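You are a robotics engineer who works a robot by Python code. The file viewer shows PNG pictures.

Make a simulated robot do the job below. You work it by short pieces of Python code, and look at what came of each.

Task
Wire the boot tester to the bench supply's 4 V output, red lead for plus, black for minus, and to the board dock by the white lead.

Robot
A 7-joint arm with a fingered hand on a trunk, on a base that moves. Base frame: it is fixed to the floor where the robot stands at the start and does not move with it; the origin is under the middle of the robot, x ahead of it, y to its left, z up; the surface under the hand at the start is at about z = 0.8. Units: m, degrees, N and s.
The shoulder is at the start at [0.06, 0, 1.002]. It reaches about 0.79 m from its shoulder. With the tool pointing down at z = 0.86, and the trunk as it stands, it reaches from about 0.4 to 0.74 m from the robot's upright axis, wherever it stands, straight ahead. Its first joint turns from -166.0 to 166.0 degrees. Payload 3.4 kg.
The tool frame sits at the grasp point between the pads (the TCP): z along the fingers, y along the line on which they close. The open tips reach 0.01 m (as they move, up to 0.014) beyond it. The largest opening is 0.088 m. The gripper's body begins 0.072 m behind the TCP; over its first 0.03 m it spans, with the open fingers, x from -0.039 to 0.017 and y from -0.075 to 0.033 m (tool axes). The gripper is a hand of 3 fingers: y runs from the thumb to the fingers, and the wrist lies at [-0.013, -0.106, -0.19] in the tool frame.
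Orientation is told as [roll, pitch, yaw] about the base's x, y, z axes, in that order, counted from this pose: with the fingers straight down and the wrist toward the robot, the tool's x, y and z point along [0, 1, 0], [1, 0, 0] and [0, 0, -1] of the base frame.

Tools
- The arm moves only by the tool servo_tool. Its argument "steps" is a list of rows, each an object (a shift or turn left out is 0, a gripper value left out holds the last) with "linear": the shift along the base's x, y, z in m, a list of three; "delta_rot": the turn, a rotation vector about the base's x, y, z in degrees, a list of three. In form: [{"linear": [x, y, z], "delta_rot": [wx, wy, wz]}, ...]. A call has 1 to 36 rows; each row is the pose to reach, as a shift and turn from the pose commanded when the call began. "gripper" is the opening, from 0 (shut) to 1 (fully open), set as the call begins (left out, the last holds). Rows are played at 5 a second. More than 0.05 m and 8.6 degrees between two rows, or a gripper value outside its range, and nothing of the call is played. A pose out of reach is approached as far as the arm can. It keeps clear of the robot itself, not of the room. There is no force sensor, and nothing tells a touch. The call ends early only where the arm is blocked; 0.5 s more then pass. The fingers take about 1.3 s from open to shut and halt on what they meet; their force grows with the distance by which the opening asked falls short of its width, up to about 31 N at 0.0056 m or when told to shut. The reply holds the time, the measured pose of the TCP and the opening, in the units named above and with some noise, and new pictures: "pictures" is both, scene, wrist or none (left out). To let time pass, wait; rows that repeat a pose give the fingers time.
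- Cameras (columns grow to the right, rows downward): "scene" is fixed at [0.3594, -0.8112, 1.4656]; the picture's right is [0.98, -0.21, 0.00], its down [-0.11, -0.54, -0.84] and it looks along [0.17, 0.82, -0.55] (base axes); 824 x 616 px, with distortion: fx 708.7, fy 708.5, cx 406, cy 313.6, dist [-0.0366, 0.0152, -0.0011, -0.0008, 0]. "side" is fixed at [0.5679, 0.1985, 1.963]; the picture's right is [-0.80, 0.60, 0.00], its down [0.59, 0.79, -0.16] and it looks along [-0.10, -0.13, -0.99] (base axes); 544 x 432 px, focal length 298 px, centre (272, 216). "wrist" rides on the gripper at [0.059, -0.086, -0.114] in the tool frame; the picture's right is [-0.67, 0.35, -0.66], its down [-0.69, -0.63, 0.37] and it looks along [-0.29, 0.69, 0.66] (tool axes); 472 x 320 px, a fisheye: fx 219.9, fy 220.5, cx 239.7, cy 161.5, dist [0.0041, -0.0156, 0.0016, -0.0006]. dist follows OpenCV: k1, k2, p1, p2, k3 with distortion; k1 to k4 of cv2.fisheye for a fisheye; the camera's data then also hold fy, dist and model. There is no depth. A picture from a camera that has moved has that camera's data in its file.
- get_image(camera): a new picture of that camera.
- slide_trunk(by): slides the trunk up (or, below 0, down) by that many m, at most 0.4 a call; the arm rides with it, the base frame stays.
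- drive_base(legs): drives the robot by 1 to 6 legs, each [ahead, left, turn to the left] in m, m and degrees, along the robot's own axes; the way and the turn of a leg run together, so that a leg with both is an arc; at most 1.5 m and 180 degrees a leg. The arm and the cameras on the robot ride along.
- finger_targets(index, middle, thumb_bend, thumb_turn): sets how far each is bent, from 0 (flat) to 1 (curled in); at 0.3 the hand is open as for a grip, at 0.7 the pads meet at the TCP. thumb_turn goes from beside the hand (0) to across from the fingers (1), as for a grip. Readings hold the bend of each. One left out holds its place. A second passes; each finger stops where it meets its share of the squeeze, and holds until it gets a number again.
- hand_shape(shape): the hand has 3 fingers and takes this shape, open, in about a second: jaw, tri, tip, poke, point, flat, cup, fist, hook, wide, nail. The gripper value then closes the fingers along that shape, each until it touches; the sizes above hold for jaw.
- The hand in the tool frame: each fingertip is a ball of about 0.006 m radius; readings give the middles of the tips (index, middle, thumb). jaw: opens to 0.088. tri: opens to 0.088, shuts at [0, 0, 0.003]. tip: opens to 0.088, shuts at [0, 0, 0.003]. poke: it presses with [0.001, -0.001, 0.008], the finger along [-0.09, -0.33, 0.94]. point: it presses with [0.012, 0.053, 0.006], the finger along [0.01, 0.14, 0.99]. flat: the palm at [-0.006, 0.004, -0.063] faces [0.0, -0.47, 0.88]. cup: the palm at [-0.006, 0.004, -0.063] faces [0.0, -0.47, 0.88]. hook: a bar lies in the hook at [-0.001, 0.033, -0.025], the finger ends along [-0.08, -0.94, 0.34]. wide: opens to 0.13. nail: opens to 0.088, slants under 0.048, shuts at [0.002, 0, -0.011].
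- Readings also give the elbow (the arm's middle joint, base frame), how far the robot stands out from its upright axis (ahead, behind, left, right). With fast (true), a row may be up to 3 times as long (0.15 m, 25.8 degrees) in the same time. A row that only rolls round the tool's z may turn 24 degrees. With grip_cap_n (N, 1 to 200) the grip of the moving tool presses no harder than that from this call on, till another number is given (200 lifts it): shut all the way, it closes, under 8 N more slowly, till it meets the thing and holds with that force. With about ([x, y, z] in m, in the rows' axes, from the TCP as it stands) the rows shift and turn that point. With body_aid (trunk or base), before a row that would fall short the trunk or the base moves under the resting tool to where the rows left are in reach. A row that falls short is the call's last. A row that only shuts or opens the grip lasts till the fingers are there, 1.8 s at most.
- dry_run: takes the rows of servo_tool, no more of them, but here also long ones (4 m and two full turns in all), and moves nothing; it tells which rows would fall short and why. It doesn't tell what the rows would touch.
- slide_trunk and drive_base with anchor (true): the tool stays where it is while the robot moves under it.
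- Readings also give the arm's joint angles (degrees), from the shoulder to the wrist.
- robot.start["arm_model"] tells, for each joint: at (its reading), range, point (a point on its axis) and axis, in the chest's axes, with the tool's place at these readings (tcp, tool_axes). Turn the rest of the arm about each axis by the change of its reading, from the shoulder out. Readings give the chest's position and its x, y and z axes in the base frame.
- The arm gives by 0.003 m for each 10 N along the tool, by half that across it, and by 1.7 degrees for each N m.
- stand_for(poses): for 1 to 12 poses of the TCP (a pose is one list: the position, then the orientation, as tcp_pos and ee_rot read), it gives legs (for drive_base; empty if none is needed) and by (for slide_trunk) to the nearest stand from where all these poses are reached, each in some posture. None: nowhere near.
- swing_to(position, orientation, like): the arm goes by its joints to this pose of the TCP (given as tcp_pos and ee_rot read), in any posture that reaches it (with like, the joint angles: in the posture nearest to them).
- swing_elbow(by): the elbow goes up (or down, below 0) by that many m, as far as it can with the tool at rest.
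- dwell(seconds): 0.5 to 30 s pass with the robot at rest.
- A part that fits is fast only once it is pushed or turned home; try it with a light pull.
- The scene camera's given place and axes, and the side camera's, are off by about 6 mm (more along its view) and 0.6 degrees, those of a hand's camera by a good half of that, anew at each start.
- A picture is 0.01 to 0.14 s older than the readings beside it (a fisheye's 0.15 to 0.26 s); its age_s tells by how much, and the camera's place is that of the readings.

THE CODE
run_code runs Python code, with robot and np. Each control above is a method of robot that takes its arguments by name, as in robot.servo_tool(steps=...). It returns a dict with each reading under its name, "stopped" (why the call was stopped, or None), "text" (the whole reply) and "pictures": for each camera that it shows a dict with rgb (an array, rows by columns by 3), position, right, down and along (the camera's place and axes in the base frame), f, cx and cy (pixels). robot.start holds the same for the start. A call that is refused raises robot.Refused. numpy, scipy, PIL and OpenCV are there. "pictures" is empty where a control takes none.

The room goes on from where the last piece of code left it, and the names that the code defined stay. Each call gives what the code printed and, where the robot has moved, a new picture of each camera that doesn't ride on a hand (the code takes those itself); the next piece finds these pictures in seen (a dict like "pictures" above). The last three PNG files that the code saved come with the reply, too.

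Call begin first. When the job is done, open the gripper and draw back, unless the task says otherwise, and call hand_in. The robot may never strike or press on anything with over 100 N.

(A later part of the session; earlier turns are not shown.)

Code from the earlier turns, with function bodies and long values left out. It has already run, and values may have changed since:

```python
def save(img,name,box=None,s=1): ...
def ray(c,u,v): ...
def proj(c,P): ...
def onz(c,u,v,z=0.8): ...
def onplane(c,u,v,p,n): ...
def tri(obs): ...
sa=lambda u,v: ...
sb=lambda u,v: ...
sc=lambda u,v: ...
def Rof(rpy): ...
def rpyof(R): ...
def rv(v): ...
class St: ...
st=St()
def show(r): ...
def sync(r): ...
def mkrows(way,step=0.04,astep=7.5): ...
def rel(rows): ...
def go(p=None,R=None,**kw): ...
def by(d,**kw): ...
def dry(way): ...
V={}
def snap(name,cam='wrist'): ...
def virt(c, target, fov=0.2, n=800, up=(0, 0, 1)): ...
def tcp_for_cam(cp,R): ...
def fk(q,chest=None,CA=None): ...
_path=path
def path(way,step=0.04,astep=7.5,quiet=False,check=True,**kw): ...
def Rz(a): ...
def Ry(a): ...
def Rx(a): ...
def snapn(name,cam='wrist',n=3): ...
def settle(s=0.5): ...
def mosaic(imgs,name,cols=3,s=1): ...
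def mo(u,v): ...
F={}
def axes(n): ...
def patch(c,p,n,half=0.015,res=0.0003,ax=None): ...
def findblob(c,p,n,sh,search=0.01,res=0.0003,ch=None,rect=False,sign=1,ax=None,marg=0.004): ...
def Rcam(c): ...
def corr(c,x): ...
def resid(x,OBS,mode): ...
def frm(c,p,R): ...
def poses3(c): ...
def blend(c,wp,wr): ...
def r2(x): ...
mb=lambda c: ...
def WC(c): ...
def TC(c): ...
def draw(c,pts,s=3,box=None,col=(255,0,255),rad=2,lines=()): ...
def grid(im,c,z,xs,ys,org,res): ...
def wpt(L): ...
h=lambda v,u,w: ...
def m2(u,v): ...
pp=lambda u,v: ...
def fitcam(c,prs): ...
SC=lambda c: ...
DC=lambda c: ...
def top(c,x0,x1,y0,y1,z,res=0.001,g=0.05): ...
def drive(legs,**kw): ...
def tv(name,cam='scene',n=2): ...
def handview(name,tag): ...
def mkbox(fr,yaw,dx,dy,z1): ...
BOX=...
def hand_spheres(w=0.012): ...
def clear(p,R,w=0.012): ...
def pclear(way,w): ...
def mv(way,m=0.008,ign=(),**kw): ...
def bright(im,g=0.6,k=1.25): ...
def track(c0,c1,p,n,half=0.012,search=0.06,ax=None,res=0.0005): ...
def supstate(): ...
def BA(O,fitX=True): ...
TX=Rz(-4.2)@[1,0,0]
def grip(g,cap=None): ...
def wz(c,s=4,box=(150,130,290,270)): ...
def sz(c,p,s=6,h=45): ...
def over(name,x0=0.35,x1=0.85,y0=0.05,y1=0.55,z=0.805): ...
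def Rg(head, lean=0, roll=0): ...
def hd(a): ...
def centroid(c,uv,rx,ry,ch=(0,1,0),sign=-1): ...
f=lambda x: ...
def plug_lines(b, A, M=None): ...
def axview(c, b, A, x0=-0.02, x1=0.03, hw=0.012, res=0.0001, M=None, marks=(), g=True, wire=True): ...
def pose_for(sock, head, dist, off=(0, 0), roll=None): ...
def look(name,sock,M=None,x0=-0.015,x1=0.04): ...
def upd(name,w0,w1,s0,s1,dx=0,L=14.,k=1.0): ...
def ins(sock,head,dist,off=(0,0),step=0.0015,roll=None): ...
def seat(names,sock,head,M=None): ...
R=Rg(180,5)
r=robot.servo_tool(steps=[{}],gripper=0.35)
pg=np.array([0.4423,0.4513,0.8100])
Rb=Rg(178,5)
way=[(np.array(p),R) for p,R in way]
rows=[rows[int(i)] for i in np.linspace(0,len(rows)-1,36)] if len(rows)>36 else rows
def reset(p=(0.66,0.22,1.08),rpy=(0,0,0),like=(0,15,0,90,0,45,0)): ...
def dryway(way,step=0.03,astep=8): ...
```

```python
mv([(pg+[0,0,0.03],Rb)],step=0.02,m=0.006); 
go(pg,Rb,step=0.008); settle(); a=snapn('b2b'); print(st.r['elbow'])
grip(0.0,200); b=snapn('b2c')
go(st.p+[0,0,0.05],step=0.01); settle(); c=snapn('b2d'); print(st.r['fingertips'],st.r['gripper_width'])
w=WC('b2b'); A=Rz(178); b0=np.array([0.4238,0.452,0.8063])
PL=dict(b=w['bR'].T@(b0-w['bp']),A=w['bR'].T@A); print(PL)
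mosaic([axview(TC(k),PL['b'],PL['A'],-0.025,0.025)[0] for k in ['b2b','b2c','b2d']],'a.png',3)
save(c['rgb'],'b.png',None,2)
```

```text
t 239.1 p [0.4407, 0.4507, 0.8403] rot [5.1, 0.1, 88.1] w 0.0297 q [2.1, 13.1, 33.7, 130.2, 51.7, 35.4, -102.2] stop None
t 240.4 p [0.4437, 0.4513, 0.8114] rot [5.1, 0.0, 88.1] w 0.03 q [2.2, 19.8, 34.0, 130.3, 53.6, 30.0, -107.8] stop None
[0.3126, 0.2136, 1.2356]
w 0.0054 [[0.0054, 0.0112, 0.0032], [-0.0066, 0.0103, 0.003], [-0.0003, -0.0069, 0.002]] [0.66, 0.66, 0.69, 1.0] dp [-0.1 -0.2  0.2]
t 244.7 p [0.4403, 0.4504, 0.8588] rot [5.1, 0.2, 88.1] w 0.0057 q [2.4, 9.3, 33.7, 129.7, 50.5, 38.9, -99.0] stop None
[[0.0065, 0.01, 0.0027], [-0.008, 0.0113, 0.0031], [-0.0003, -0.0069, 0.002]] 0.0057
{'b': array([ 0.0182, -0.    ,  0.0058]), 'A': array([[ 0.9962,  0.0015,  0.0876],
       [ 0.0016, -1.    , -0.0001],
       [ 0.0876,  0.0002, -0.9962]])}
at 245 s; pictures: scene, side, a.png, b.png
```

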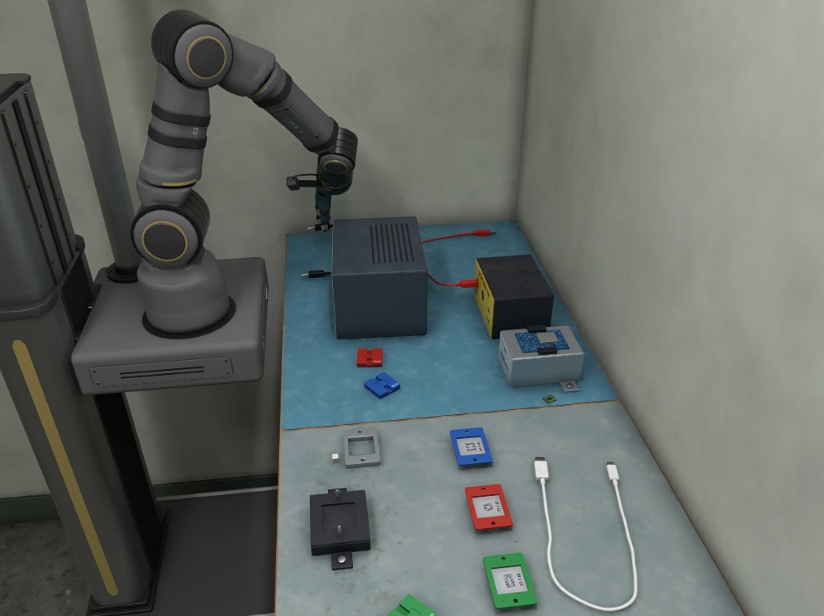

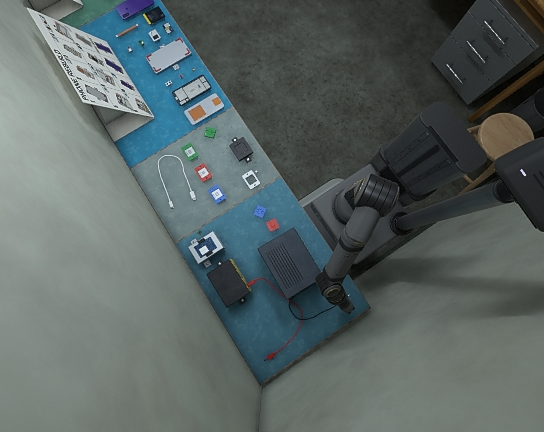

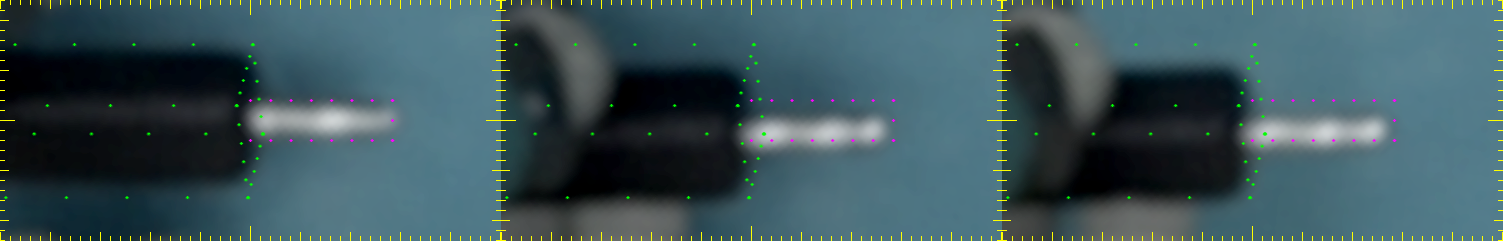

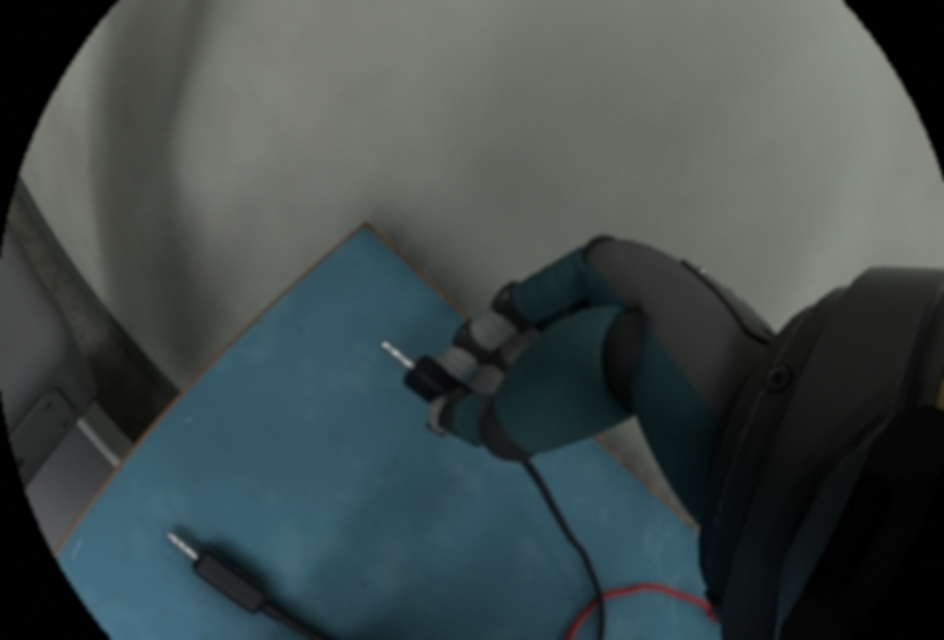

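```python
PL['b']=PL['b']+np.array([-0.0007,0.0017,0])
def plugbox(sock,head,L=0.04,w=0.012):
    R=Rz(head); return dict(o=np.array(sock)+R@[-L,-w/2,-w/2],R=R,s=np.array([L,w,w]))
BOX['redT']=plugbox(F['tr']['p'],-4.2)
mv([(st.p+[0.01,0,0.06],None),([0.53,0.45,0.93],Rg(135,5)),([0.62,0.43,0.93],Rg(80,5))],step=0.015,astep=5); print(st.r['elbow'])
mv([([0.68,0.37,0.93],Rg(30,5)),([0.675,0.29,0.93],Rg(-15,5))],step=0.015,astep=5); settle(); print(st.r['elbow'],st.r['fingertips']); c=snapn('b2e')
save(c['rgb'],'a.png',None,2); save(over('ov'),'b.png')
```

```text
t 250.7 p [0.6195, 0.4285, 0.9304] rot [4.8, -0.3, -9.9] w 0.0051 q [-22.6, 13.9, 16.7, 107.1, -46.1, 37.2, 77.9] stop None
[0.2833, 0.2465, 1.2445]
t 255.0 p [0.6746, 0.2902, 0.9295] rot [5.0, -0.1, -105.0] w 0.0051 q [-25.8, 44.2, -0.4, 60.4, -31.4, 95.3, 131.1] stop None
[0.3853, 0.2858, 1.1631] [[0.0065, 0.01, 0.0027], [-0.007, 0.0098, 0.0031], [0.0002, -0.0082, 0.0018]]
at 255 s; pictures: scene, side, a.png, b.png
```

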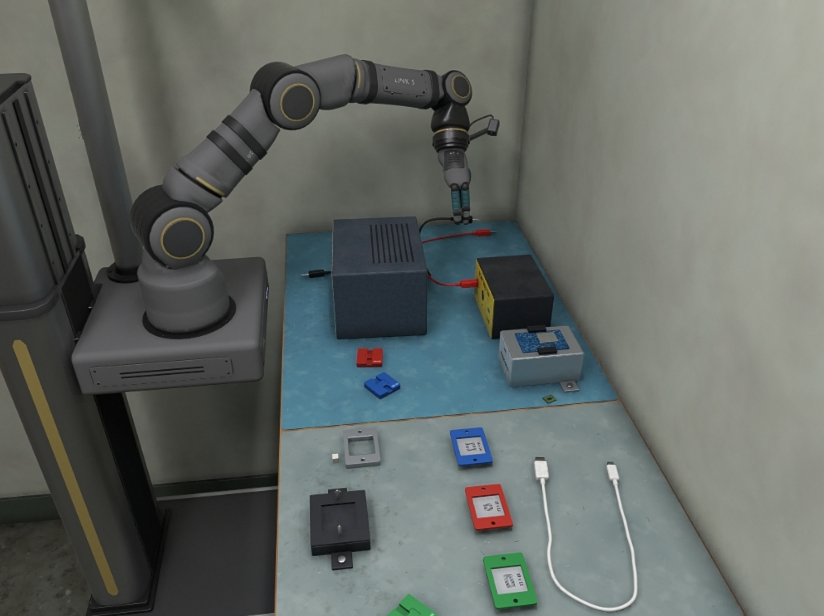

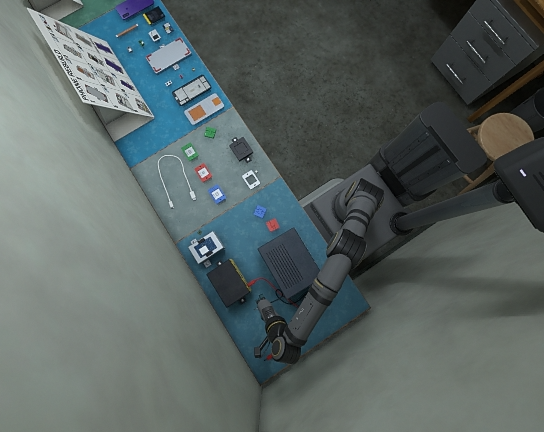

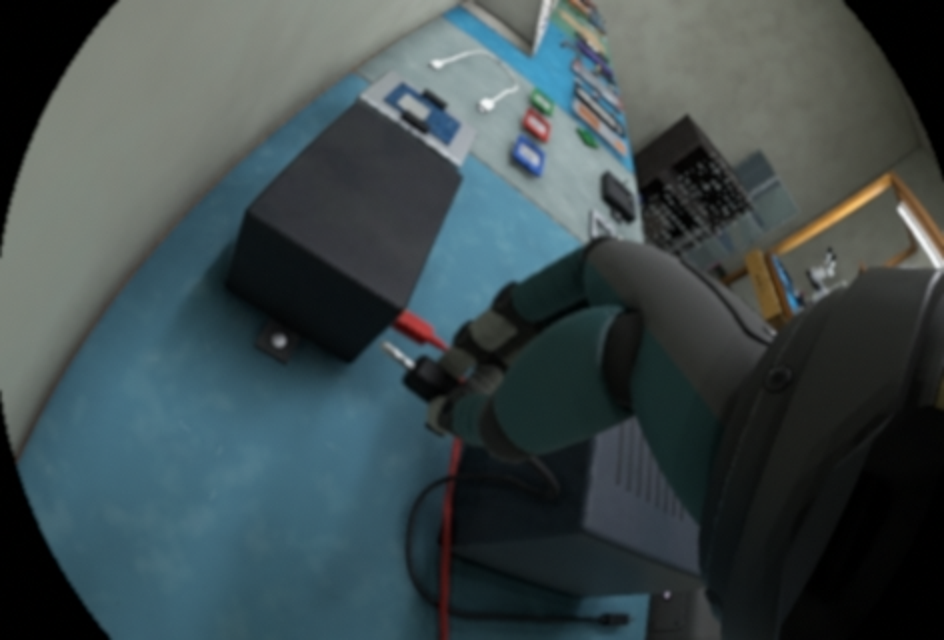

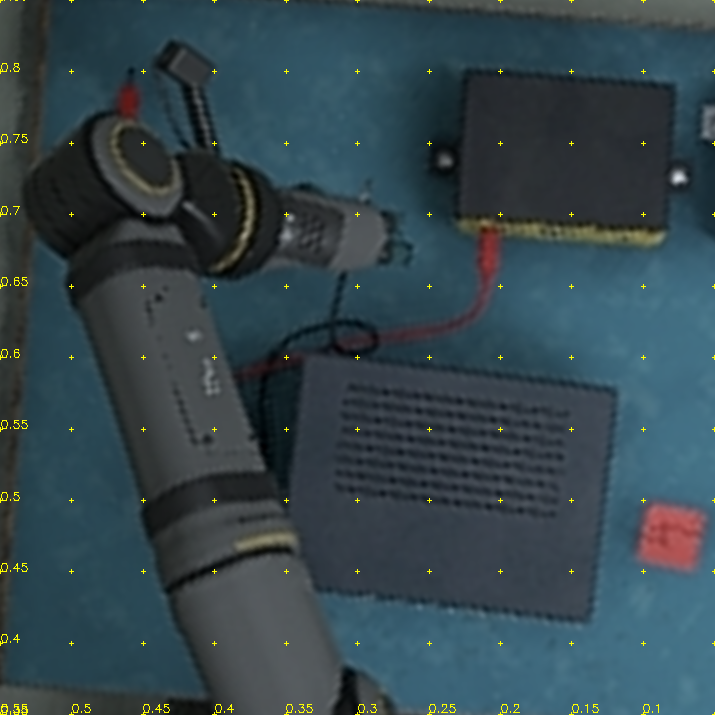

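```python
mv([([0.67,0.22,0.92],Rg(-25,5))],step=0.012,astep=4); settle(); c1=snapn('b2f')
mv([([0.65,0.165,0.905],Rg(-20,5))],step=0.012,astep=4); settle(); c2=snapn('b2g'); print(st.r['elbow'],st.r['fingertips'])
mosaic([bright(c1['rgb']),bright(c2['rgb'])],'a.png',2,1.6); save(over('ov'),'b.png')
```

```text
t 257.2 p [0.6703, 0.2205, 0.9198] rot [5.3, 0.0, -115.0] w 0.0051 q [-19.6, 42.4, -3.8, 65.5, -28.9, 92.9, 133.3] stop None
t 259.3 p [0.6495, 0.1648, 0.9052] rot [5.2, -0.1, -110.3] w 0.0048 q [-13.8, 34.0, -2.7, 82.1, -33.5, 81.0, 130.2] stop None
[0.3666, 0.2346, 1.1988] [[0.007, 0.0092, 0.003], [-0.0077, 0.0099, 0.0031], [-0.0018, -0.0093, 0.0019]]
at 261 s; pictures: scene, side, a.png, b.png
```

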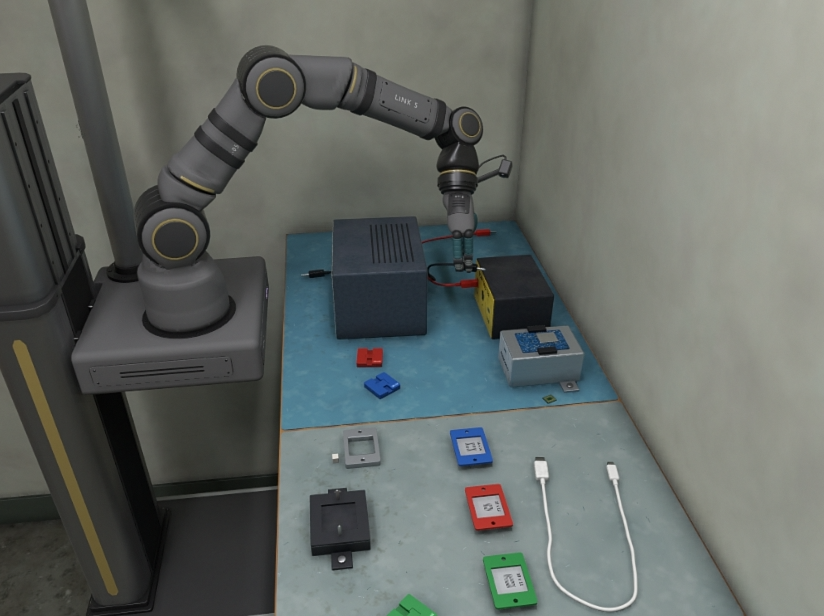

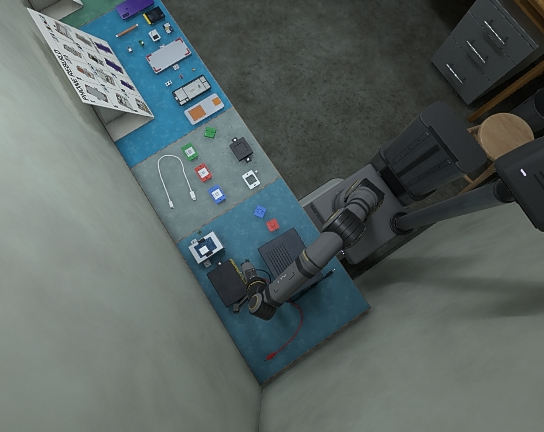

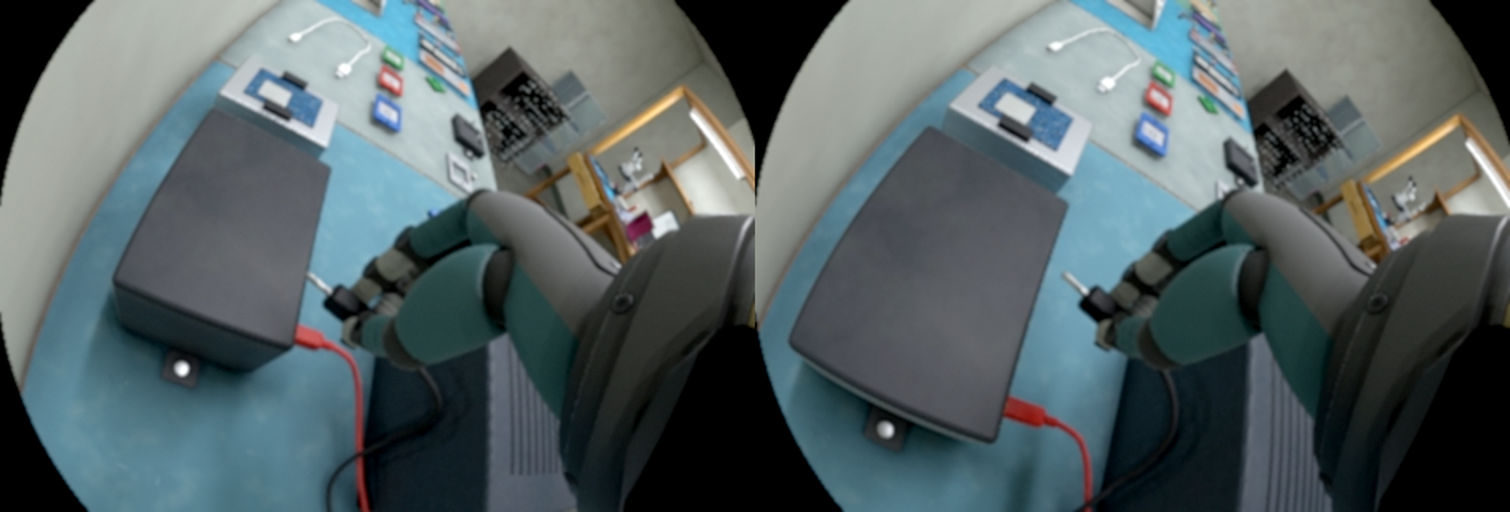

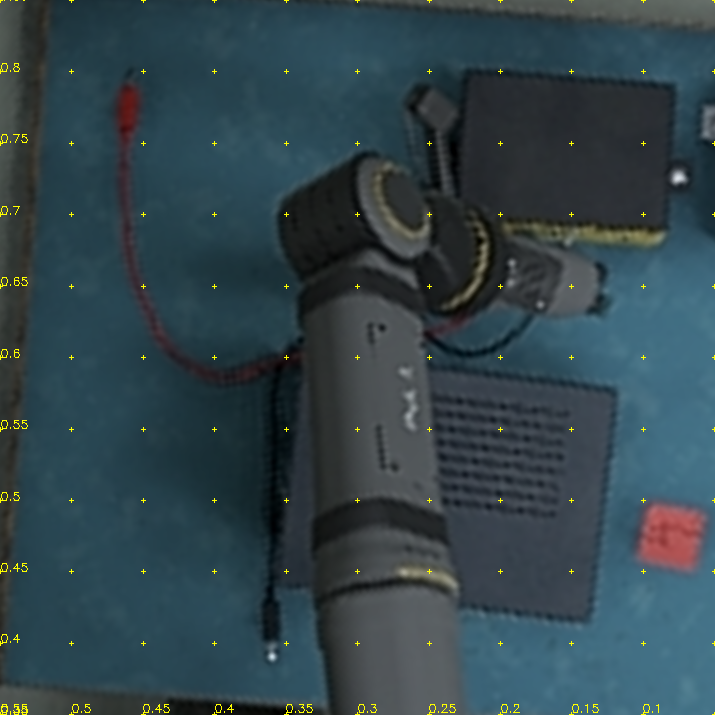

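```python
p,R=pose_for(F['tk']['p'],-4.2,0.025); print(p,rpyof(R),clear(p,R,0.008),clear(*pose_for(F['tk']['p'],-4.2,0.0),0.022))
mv([(p+[0,0,0.04],R),(p,R)],step=0.008,astep=3,m=0.005); settle(); print(st.r['fingertips'],st.r['elbow'])
ims=look('j1',F['tk']['p'])
mosaic(ims,'a.png',2,1.4); mosaic([V['j1']['rgb'],sz(SC('j1s'),st.p,4,40)],'b.png',2,1.6)
```

```text
[0.6387 0.1687 0.847 ] [  5.0282   0.0035 -94.1109] {'supply': np.float64(0.012554988442581787), 'tester': np.float64(0.024767159112168972), 'dock': np.float64(0.08593932394323658), 'redT': np.float64(0.010431990045248597), 'table': np.float64(0.03673753226101095), 'wallL': np.float64(0.19916359017213525), 'wallB': np.float64(0.12457825837906819)} {'supply': np.float64(0.03099978404596781), 'tester': np.float64(-9.880663631369954e-05), 'dock': np.float64(0.07767769104319275), 'redT': np.float64(0.005943395516451568), 'table': np.float64(0.03673710043631684), 'wallL': np.float64(0.1993381216795843), 'wallB': np.float64(0.09957886761143325)}
t 263.5 p [0.6389, 0.1689, 0.848] rot [5.0, -0.2, -94.1] w 0.0033 q [-14.9, 31.7, -2.5, 97.6, -41.2, 62.9, 128.2] stop None
[[0.0065, 0.0068, 0.0028], [-0.0068, 0.009, 0.0019], [0.0019, -0.0094, 0.0028]] [0.3593, 0.2381, 1.2074]
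base rel socket (plug axes, mm) [-24.9   -0.02   0.25] ups [-0.    0.82 -0.57] [0.   0.53 0.85]
at 264 s; pictures: scene, side, a.png, b.png
```

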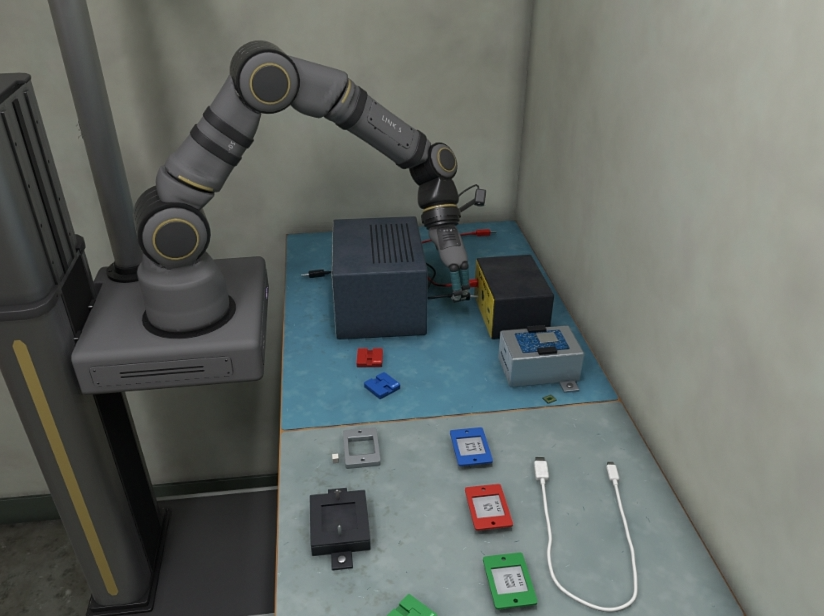

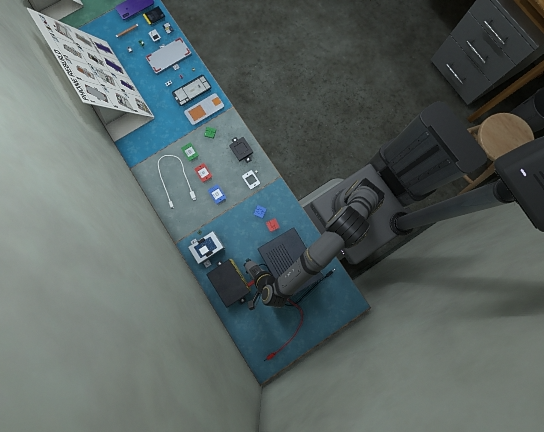

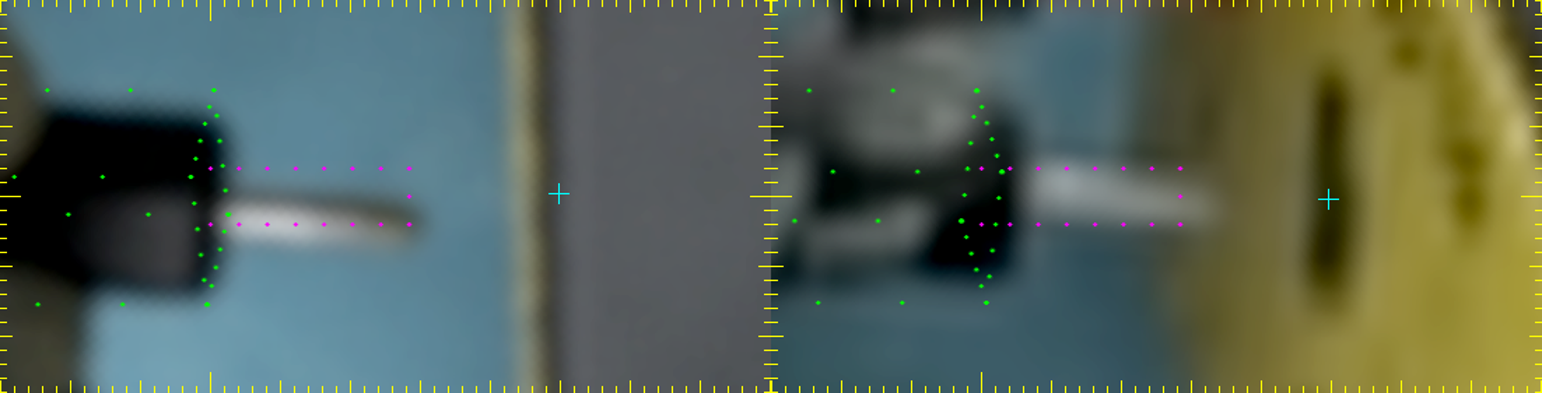

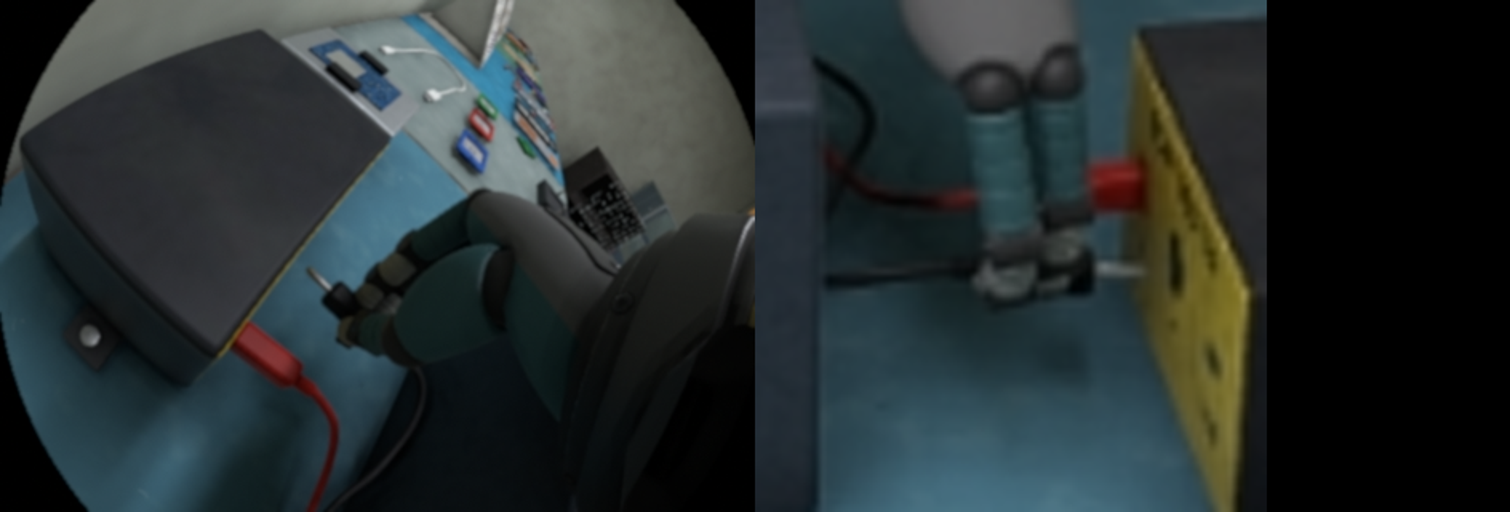

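```python
upd('j1',-0.9,-1.9,0.1,-1.4,0.9,k=0.9)
p,R=pose_for(F['tk']['p'],-4.2,0.019); print(p,rpyof(R),clear(*pose_for(F['tk']['p'],-4.2,0.0),0.006))
go(p,R,step=0.003,astep=2); settle(); print(st.r['fingertips'])
ims=look('j2',F['tk']['p'])
mosaic(ims,'a.png',2,1.4)
```

```text
tip shift [-2.42 -0.14] yaw,pitch-up [-6.3 -2.6] b [0.0185 0.0026 0.0054] axis [0.985  0.1114 0.1317]
[0.6434 0.1671 0.8457] [  7.5983  -0.1421 -87.8032] {'supply': np.float64(0.020193093777815148), 'tester': np.float64(-0.0020259709584621415), 'dock': np.float64(0.08060660231863567), 'redT': np.float64(0.01120630340702407), 'table': np.float64(0.03502912990915685), 'wallL': np.float64(0.20478615983504583), 'wallB': np.float64(0.11733301330355408)}
t 265.8 p [0.6435, 0.1666, 0.8456] rot [7.6, -0.2, -87.6] w 0.0043 q [-15.1, 29.1, -3.1, 102.6, -45.6, 55.6, 128.1] stop None
[[0.0102, 0.006, 0.0018], [-0.0072, 0.0119, 0.0025], [-0.0035, -0.008, 0.0027]]
base rel socket (plug axes, mm) [-18.94  -0.38  -0.14] ups [-0.    0.81 -0.59] [-0.    0.53  0.85]
at 267 s; pictures: scene, side, a.png
```

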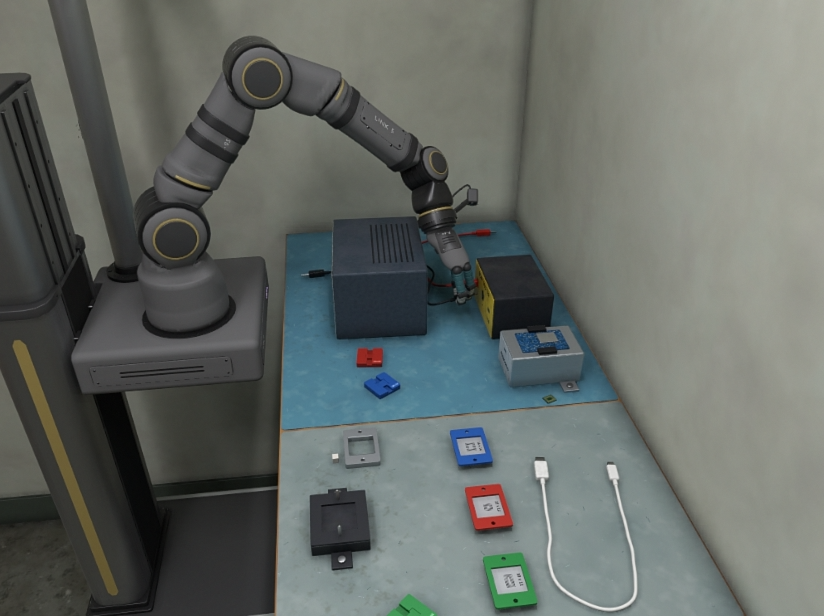

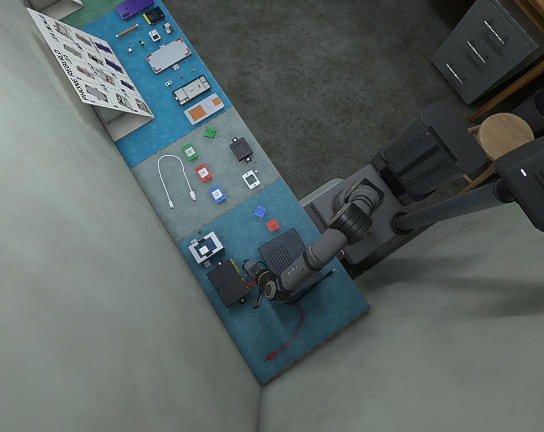

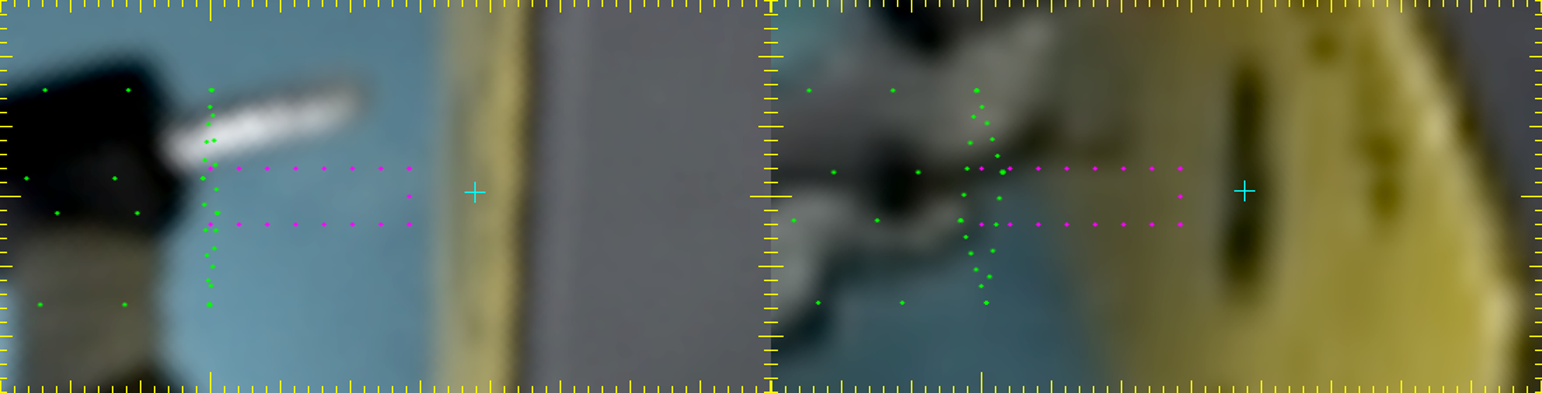

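```python
settle(2.0); print(st.r['fingertips'],st.r['gripper_width'],st.r['bend'])
ims=look('j3',F['tk']['p'],x0=-0.03,x1=0.025)
mosaic(ims,'a.png',2,1.4); mosaic([bright(wz(V['j3'],4,(150,130,330,320))),bright(sz(SC('j3s'),st.p,8,45))],'b.png',2)
save(bright(over('ov',0.5,0.75,0.05,0.4,0.84)),'c.png',None,2)
```

```text
[[0.0062, 0.0096, 0.0029], [-0.0097, 0.0078, 0.0025], [0.0036, -0.0071, 0.0017]] 0.0046 [0.66, 0.7, 0.69, 1.0]
base rel socket (plug axes, mm) [-18.93  -0.38  -0.14] ups [ 0.    0.81 -0.59] [0.   0.53 0.85]
at 269 s; pictures: scene, side, a.png, b.png, c.png
```

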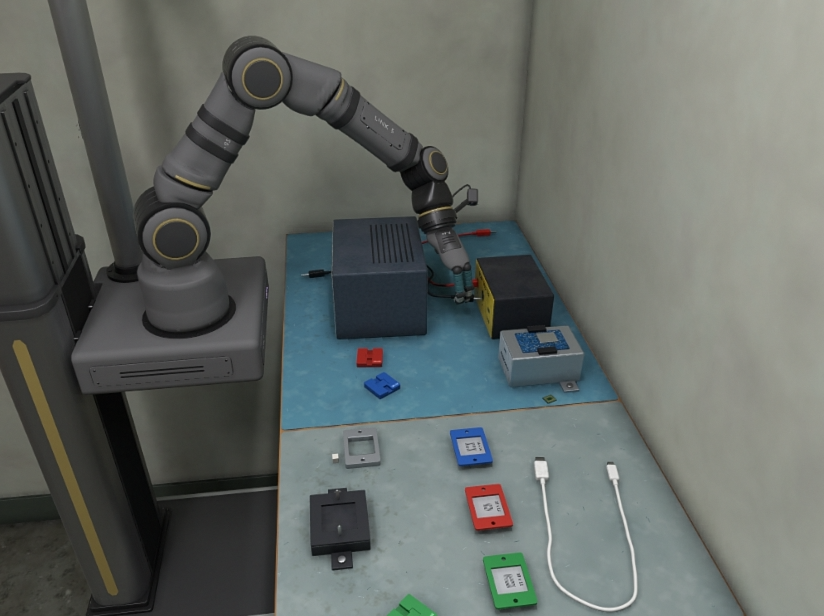

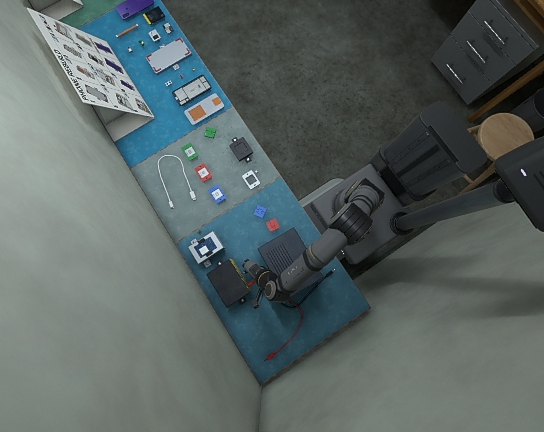

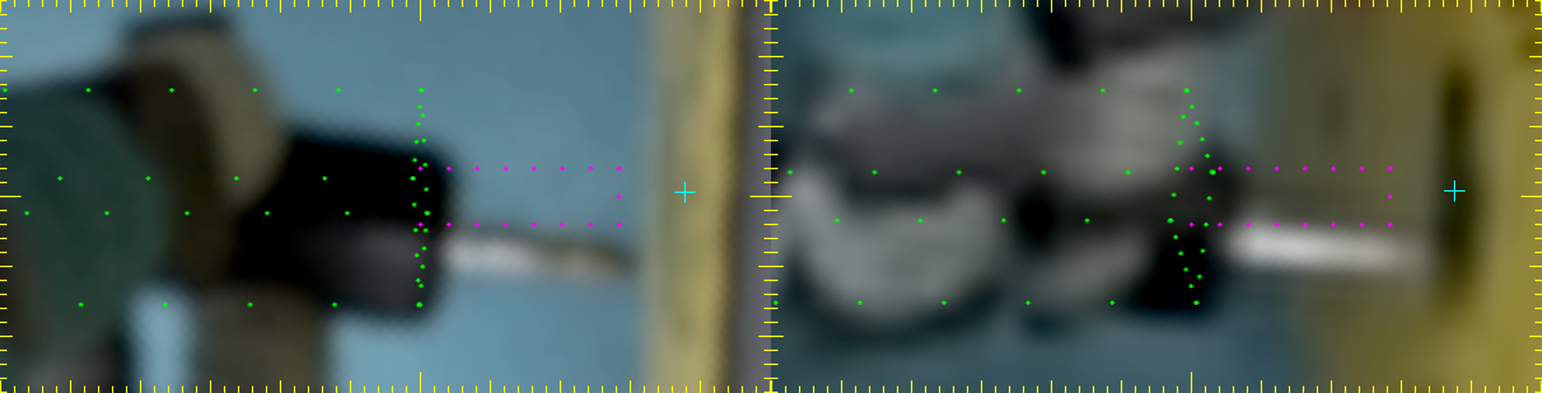

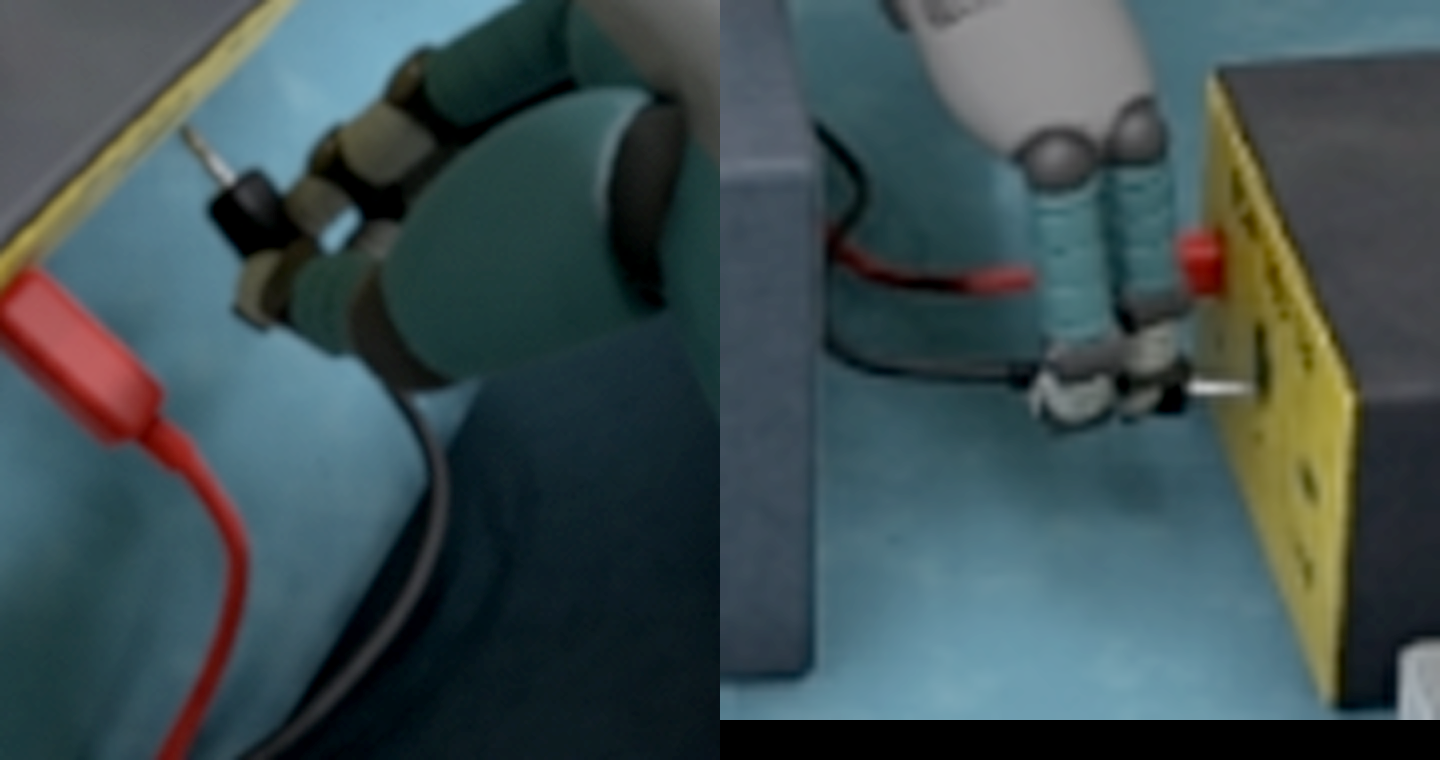

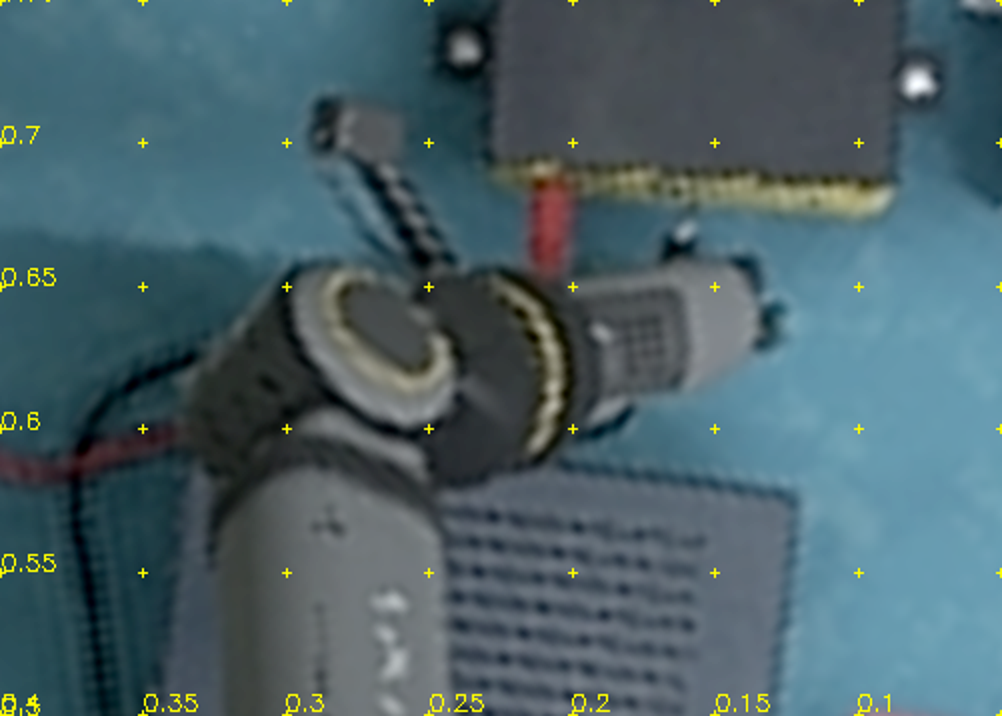

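```python
def pinpos(c):
    # bright-pin centroid in the wrist picture (pixels)
    im=np.asarray(c['rgb']).astype(float)[150:205,175:225]; g=im.min(2)
    w=np.clip(g-(g.max()*0.5+np.median(g)*0.5),0,None); U,W_=np.meshgrid(np.arange(175,225),np.arange(150,205))
    return np.array([(w*U).sum(),(w*W_).sum()])/w.sum()
def watch(n=8,dt=0.5):
    ims=[]
    for i in range(n):
        settle(dt); c=snap('tmp'); f=np.array(st.r['fingertips'])*1000
        print(st.r['time_s'],st.r['gripper_width'],f.round(1).tolist()); ims.append(bright(wz(c,3,(170,150,250,230))))
    return ims
r=_path([(st.p-TX*0.004,st.R)],step=0.004,gripper=0.0,grip_cap_n=16)
mosaic(watch(10),'a.png',5)
```

```text
t 269.8 p [0.6393, 0.167, 0.8464] rot [7.6, -0.3, -87.6] w 0.0045 q [-15.4, 28.2, -3.1, 103.8, -45.8, 55.5, 128.5] stop None
270.8 0.0053 [[8.0, 7.6, 1.9], [-8.1, 10.2, 3.2], [-3.3, -8.9, 3.0]]
271.5 0.0054 [[7.7, 8.3, 3.1], [-8.1, 10.2, 3.2], [-2.4, -9.0, 3.0]]
272.0 0.0054 [[7.7, 8.3, 3.1], [-8.1, 10.2, 3.2], [-2.4, -9.0, 3.0]]
272.5 0.0057 [[7.7, 8.3, 3.1], [-8.1, 10.2, 3.2], [-0.9, -8.7, 2.4]]
273.0 0.0058 [[7.7, 8.3, 3.1], [-8.1, 10.2, 3.2], [0.2, -8.1, 2.7]]
273.5 0.0055 [[7.7, 8.3, 3.1], [-8.1, 10.2, 3.2], [-0.5, -8.1, 3.0]]
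274.0 0.0055 [[7.7, 8.3, 3.1], [-8.1, 10.2, 3.2], [-0.5, -8.1, 3.0]]
274.6 0.0055 [[7.7, 8.3, 3.1], [-8.1, 10.2, 3.2], [-0.5, -8.1, 3.0]]
275.1 0.0055 [[7.7, 8.3, 3.1], [-8.1, 10.2, 3.2], [-0.5, -8.1, 3.0]]
275.6 0.0055 [[7.7, 8.3, 3.1], [-8.1, 10.2, 3.2], [-0.5, -8.1, 3.0]]
at 276 s; pictures: scene, side, a.png
```

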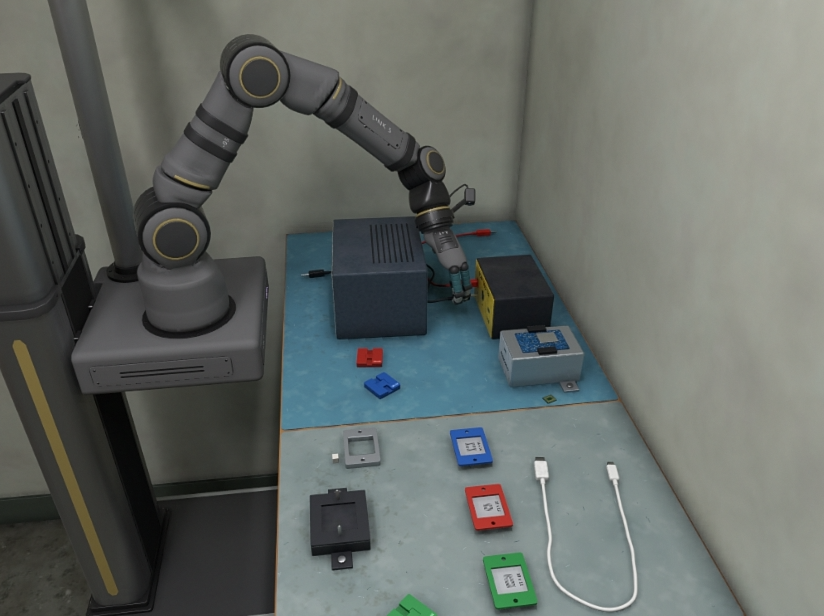

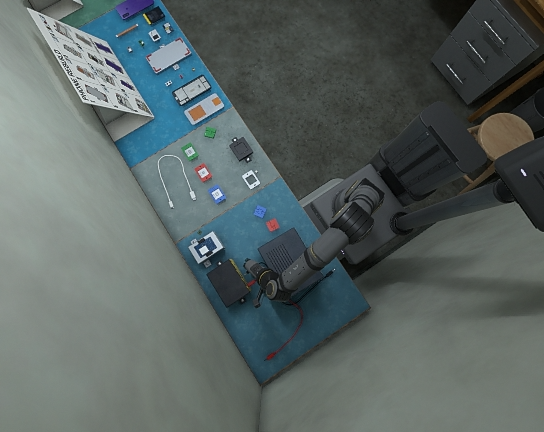

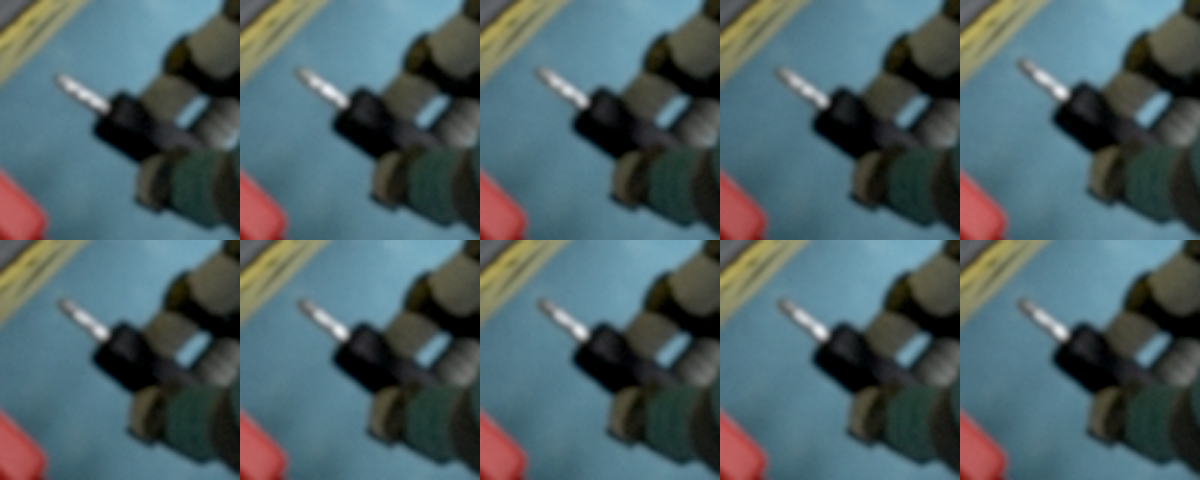

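```python
settle(1.0)
ims=look('j4',F['tk']['p']); print(st.r['fingertips'])
mosaic(ims,'a.png',2,1.4)
```

```text
base rel socket (plug axes, mm) [-22.86  -0.12   0.04] ups [-0.    0.81 -0.59] [0.   0.53 0.85]
[[0.0077, 0.0083, 0.0031], [-0.0081, 0.0102, 0.0032], [-0.0005, -0.0081, 0.003]]
at 277 s; pictures: scene, side, a.png
```

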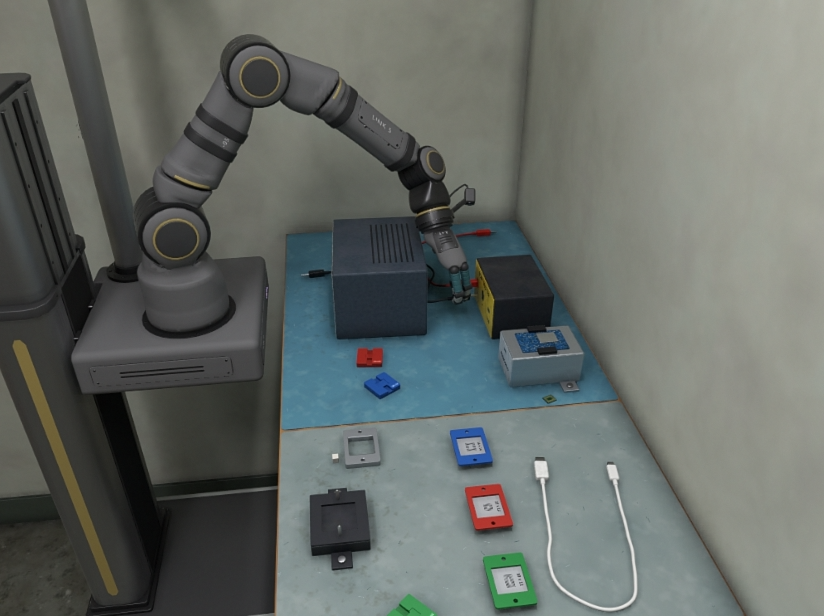

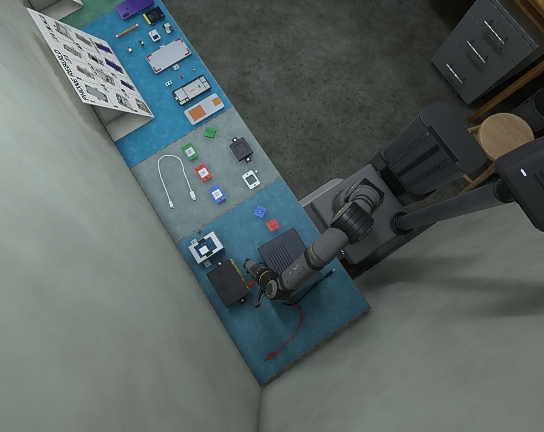

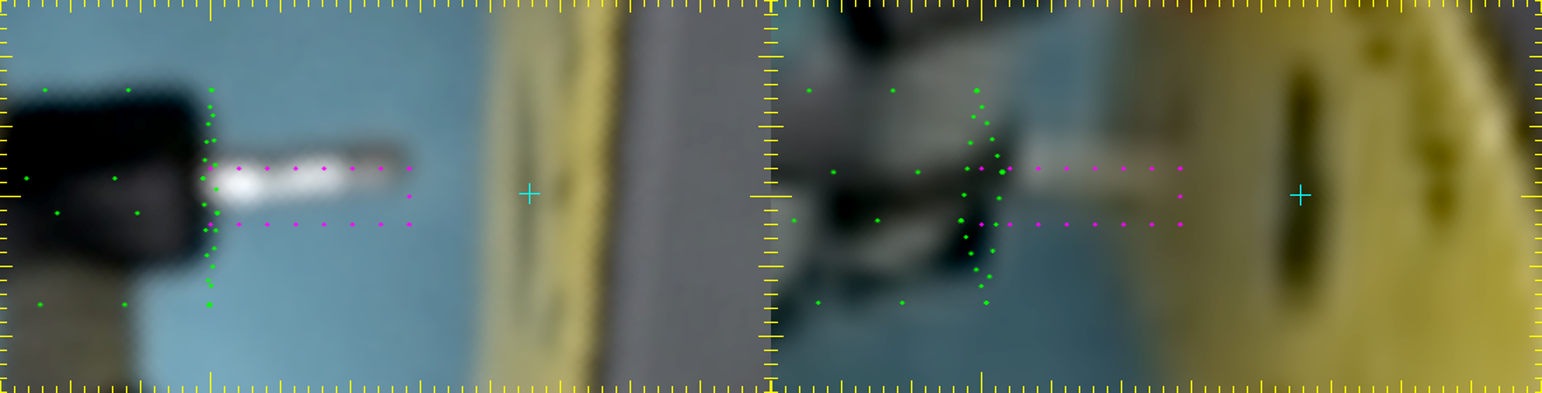

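```python
upd('j4',1.1,2.1,1.6,1.5,0.0,k=0.7)
p,R=pose_for(F['tk']['p'],-4.2,0.0185); print(p,rpyof(R))
go(p,R,step=0.002,astep=1); settle(1.0); print(st.r['fingertips'])
ims=look('j5',F['tk']['p'])
mosaic(ims,'a.png',2,1.4)
```

```text
tip shift [2.66 0.1 ] yaw,pitch-up [ 2.3 -1.8] b [0.0188 0.0005 0.0049] axis [0.9841 0.0719 0.1624]
[0.6437 0.1657 0.8446] [  9.3492  -0.3034 -90.074 ]
t 277.7 p [0.6439, 0.1656, 0.8452] rot [9.5, -0.3, -90.1] w 0.0055 q [-15.7, 29.2, -3.7, 102.9, -45.8, 55.6, 131.4] stop None
[[0.0077, 0.0083, 0.0031], [-0.0081, 0.0102, 0.0032], [-0.0005, -0.0081, 0.003]]
base rel socket (plug axes, mm) [-18.47  -0.22   0.28] ups [-0.    0.82 -0.58] [-0.    0.53  0.85]
at 279 s; pictures: scene, side, a.png
```

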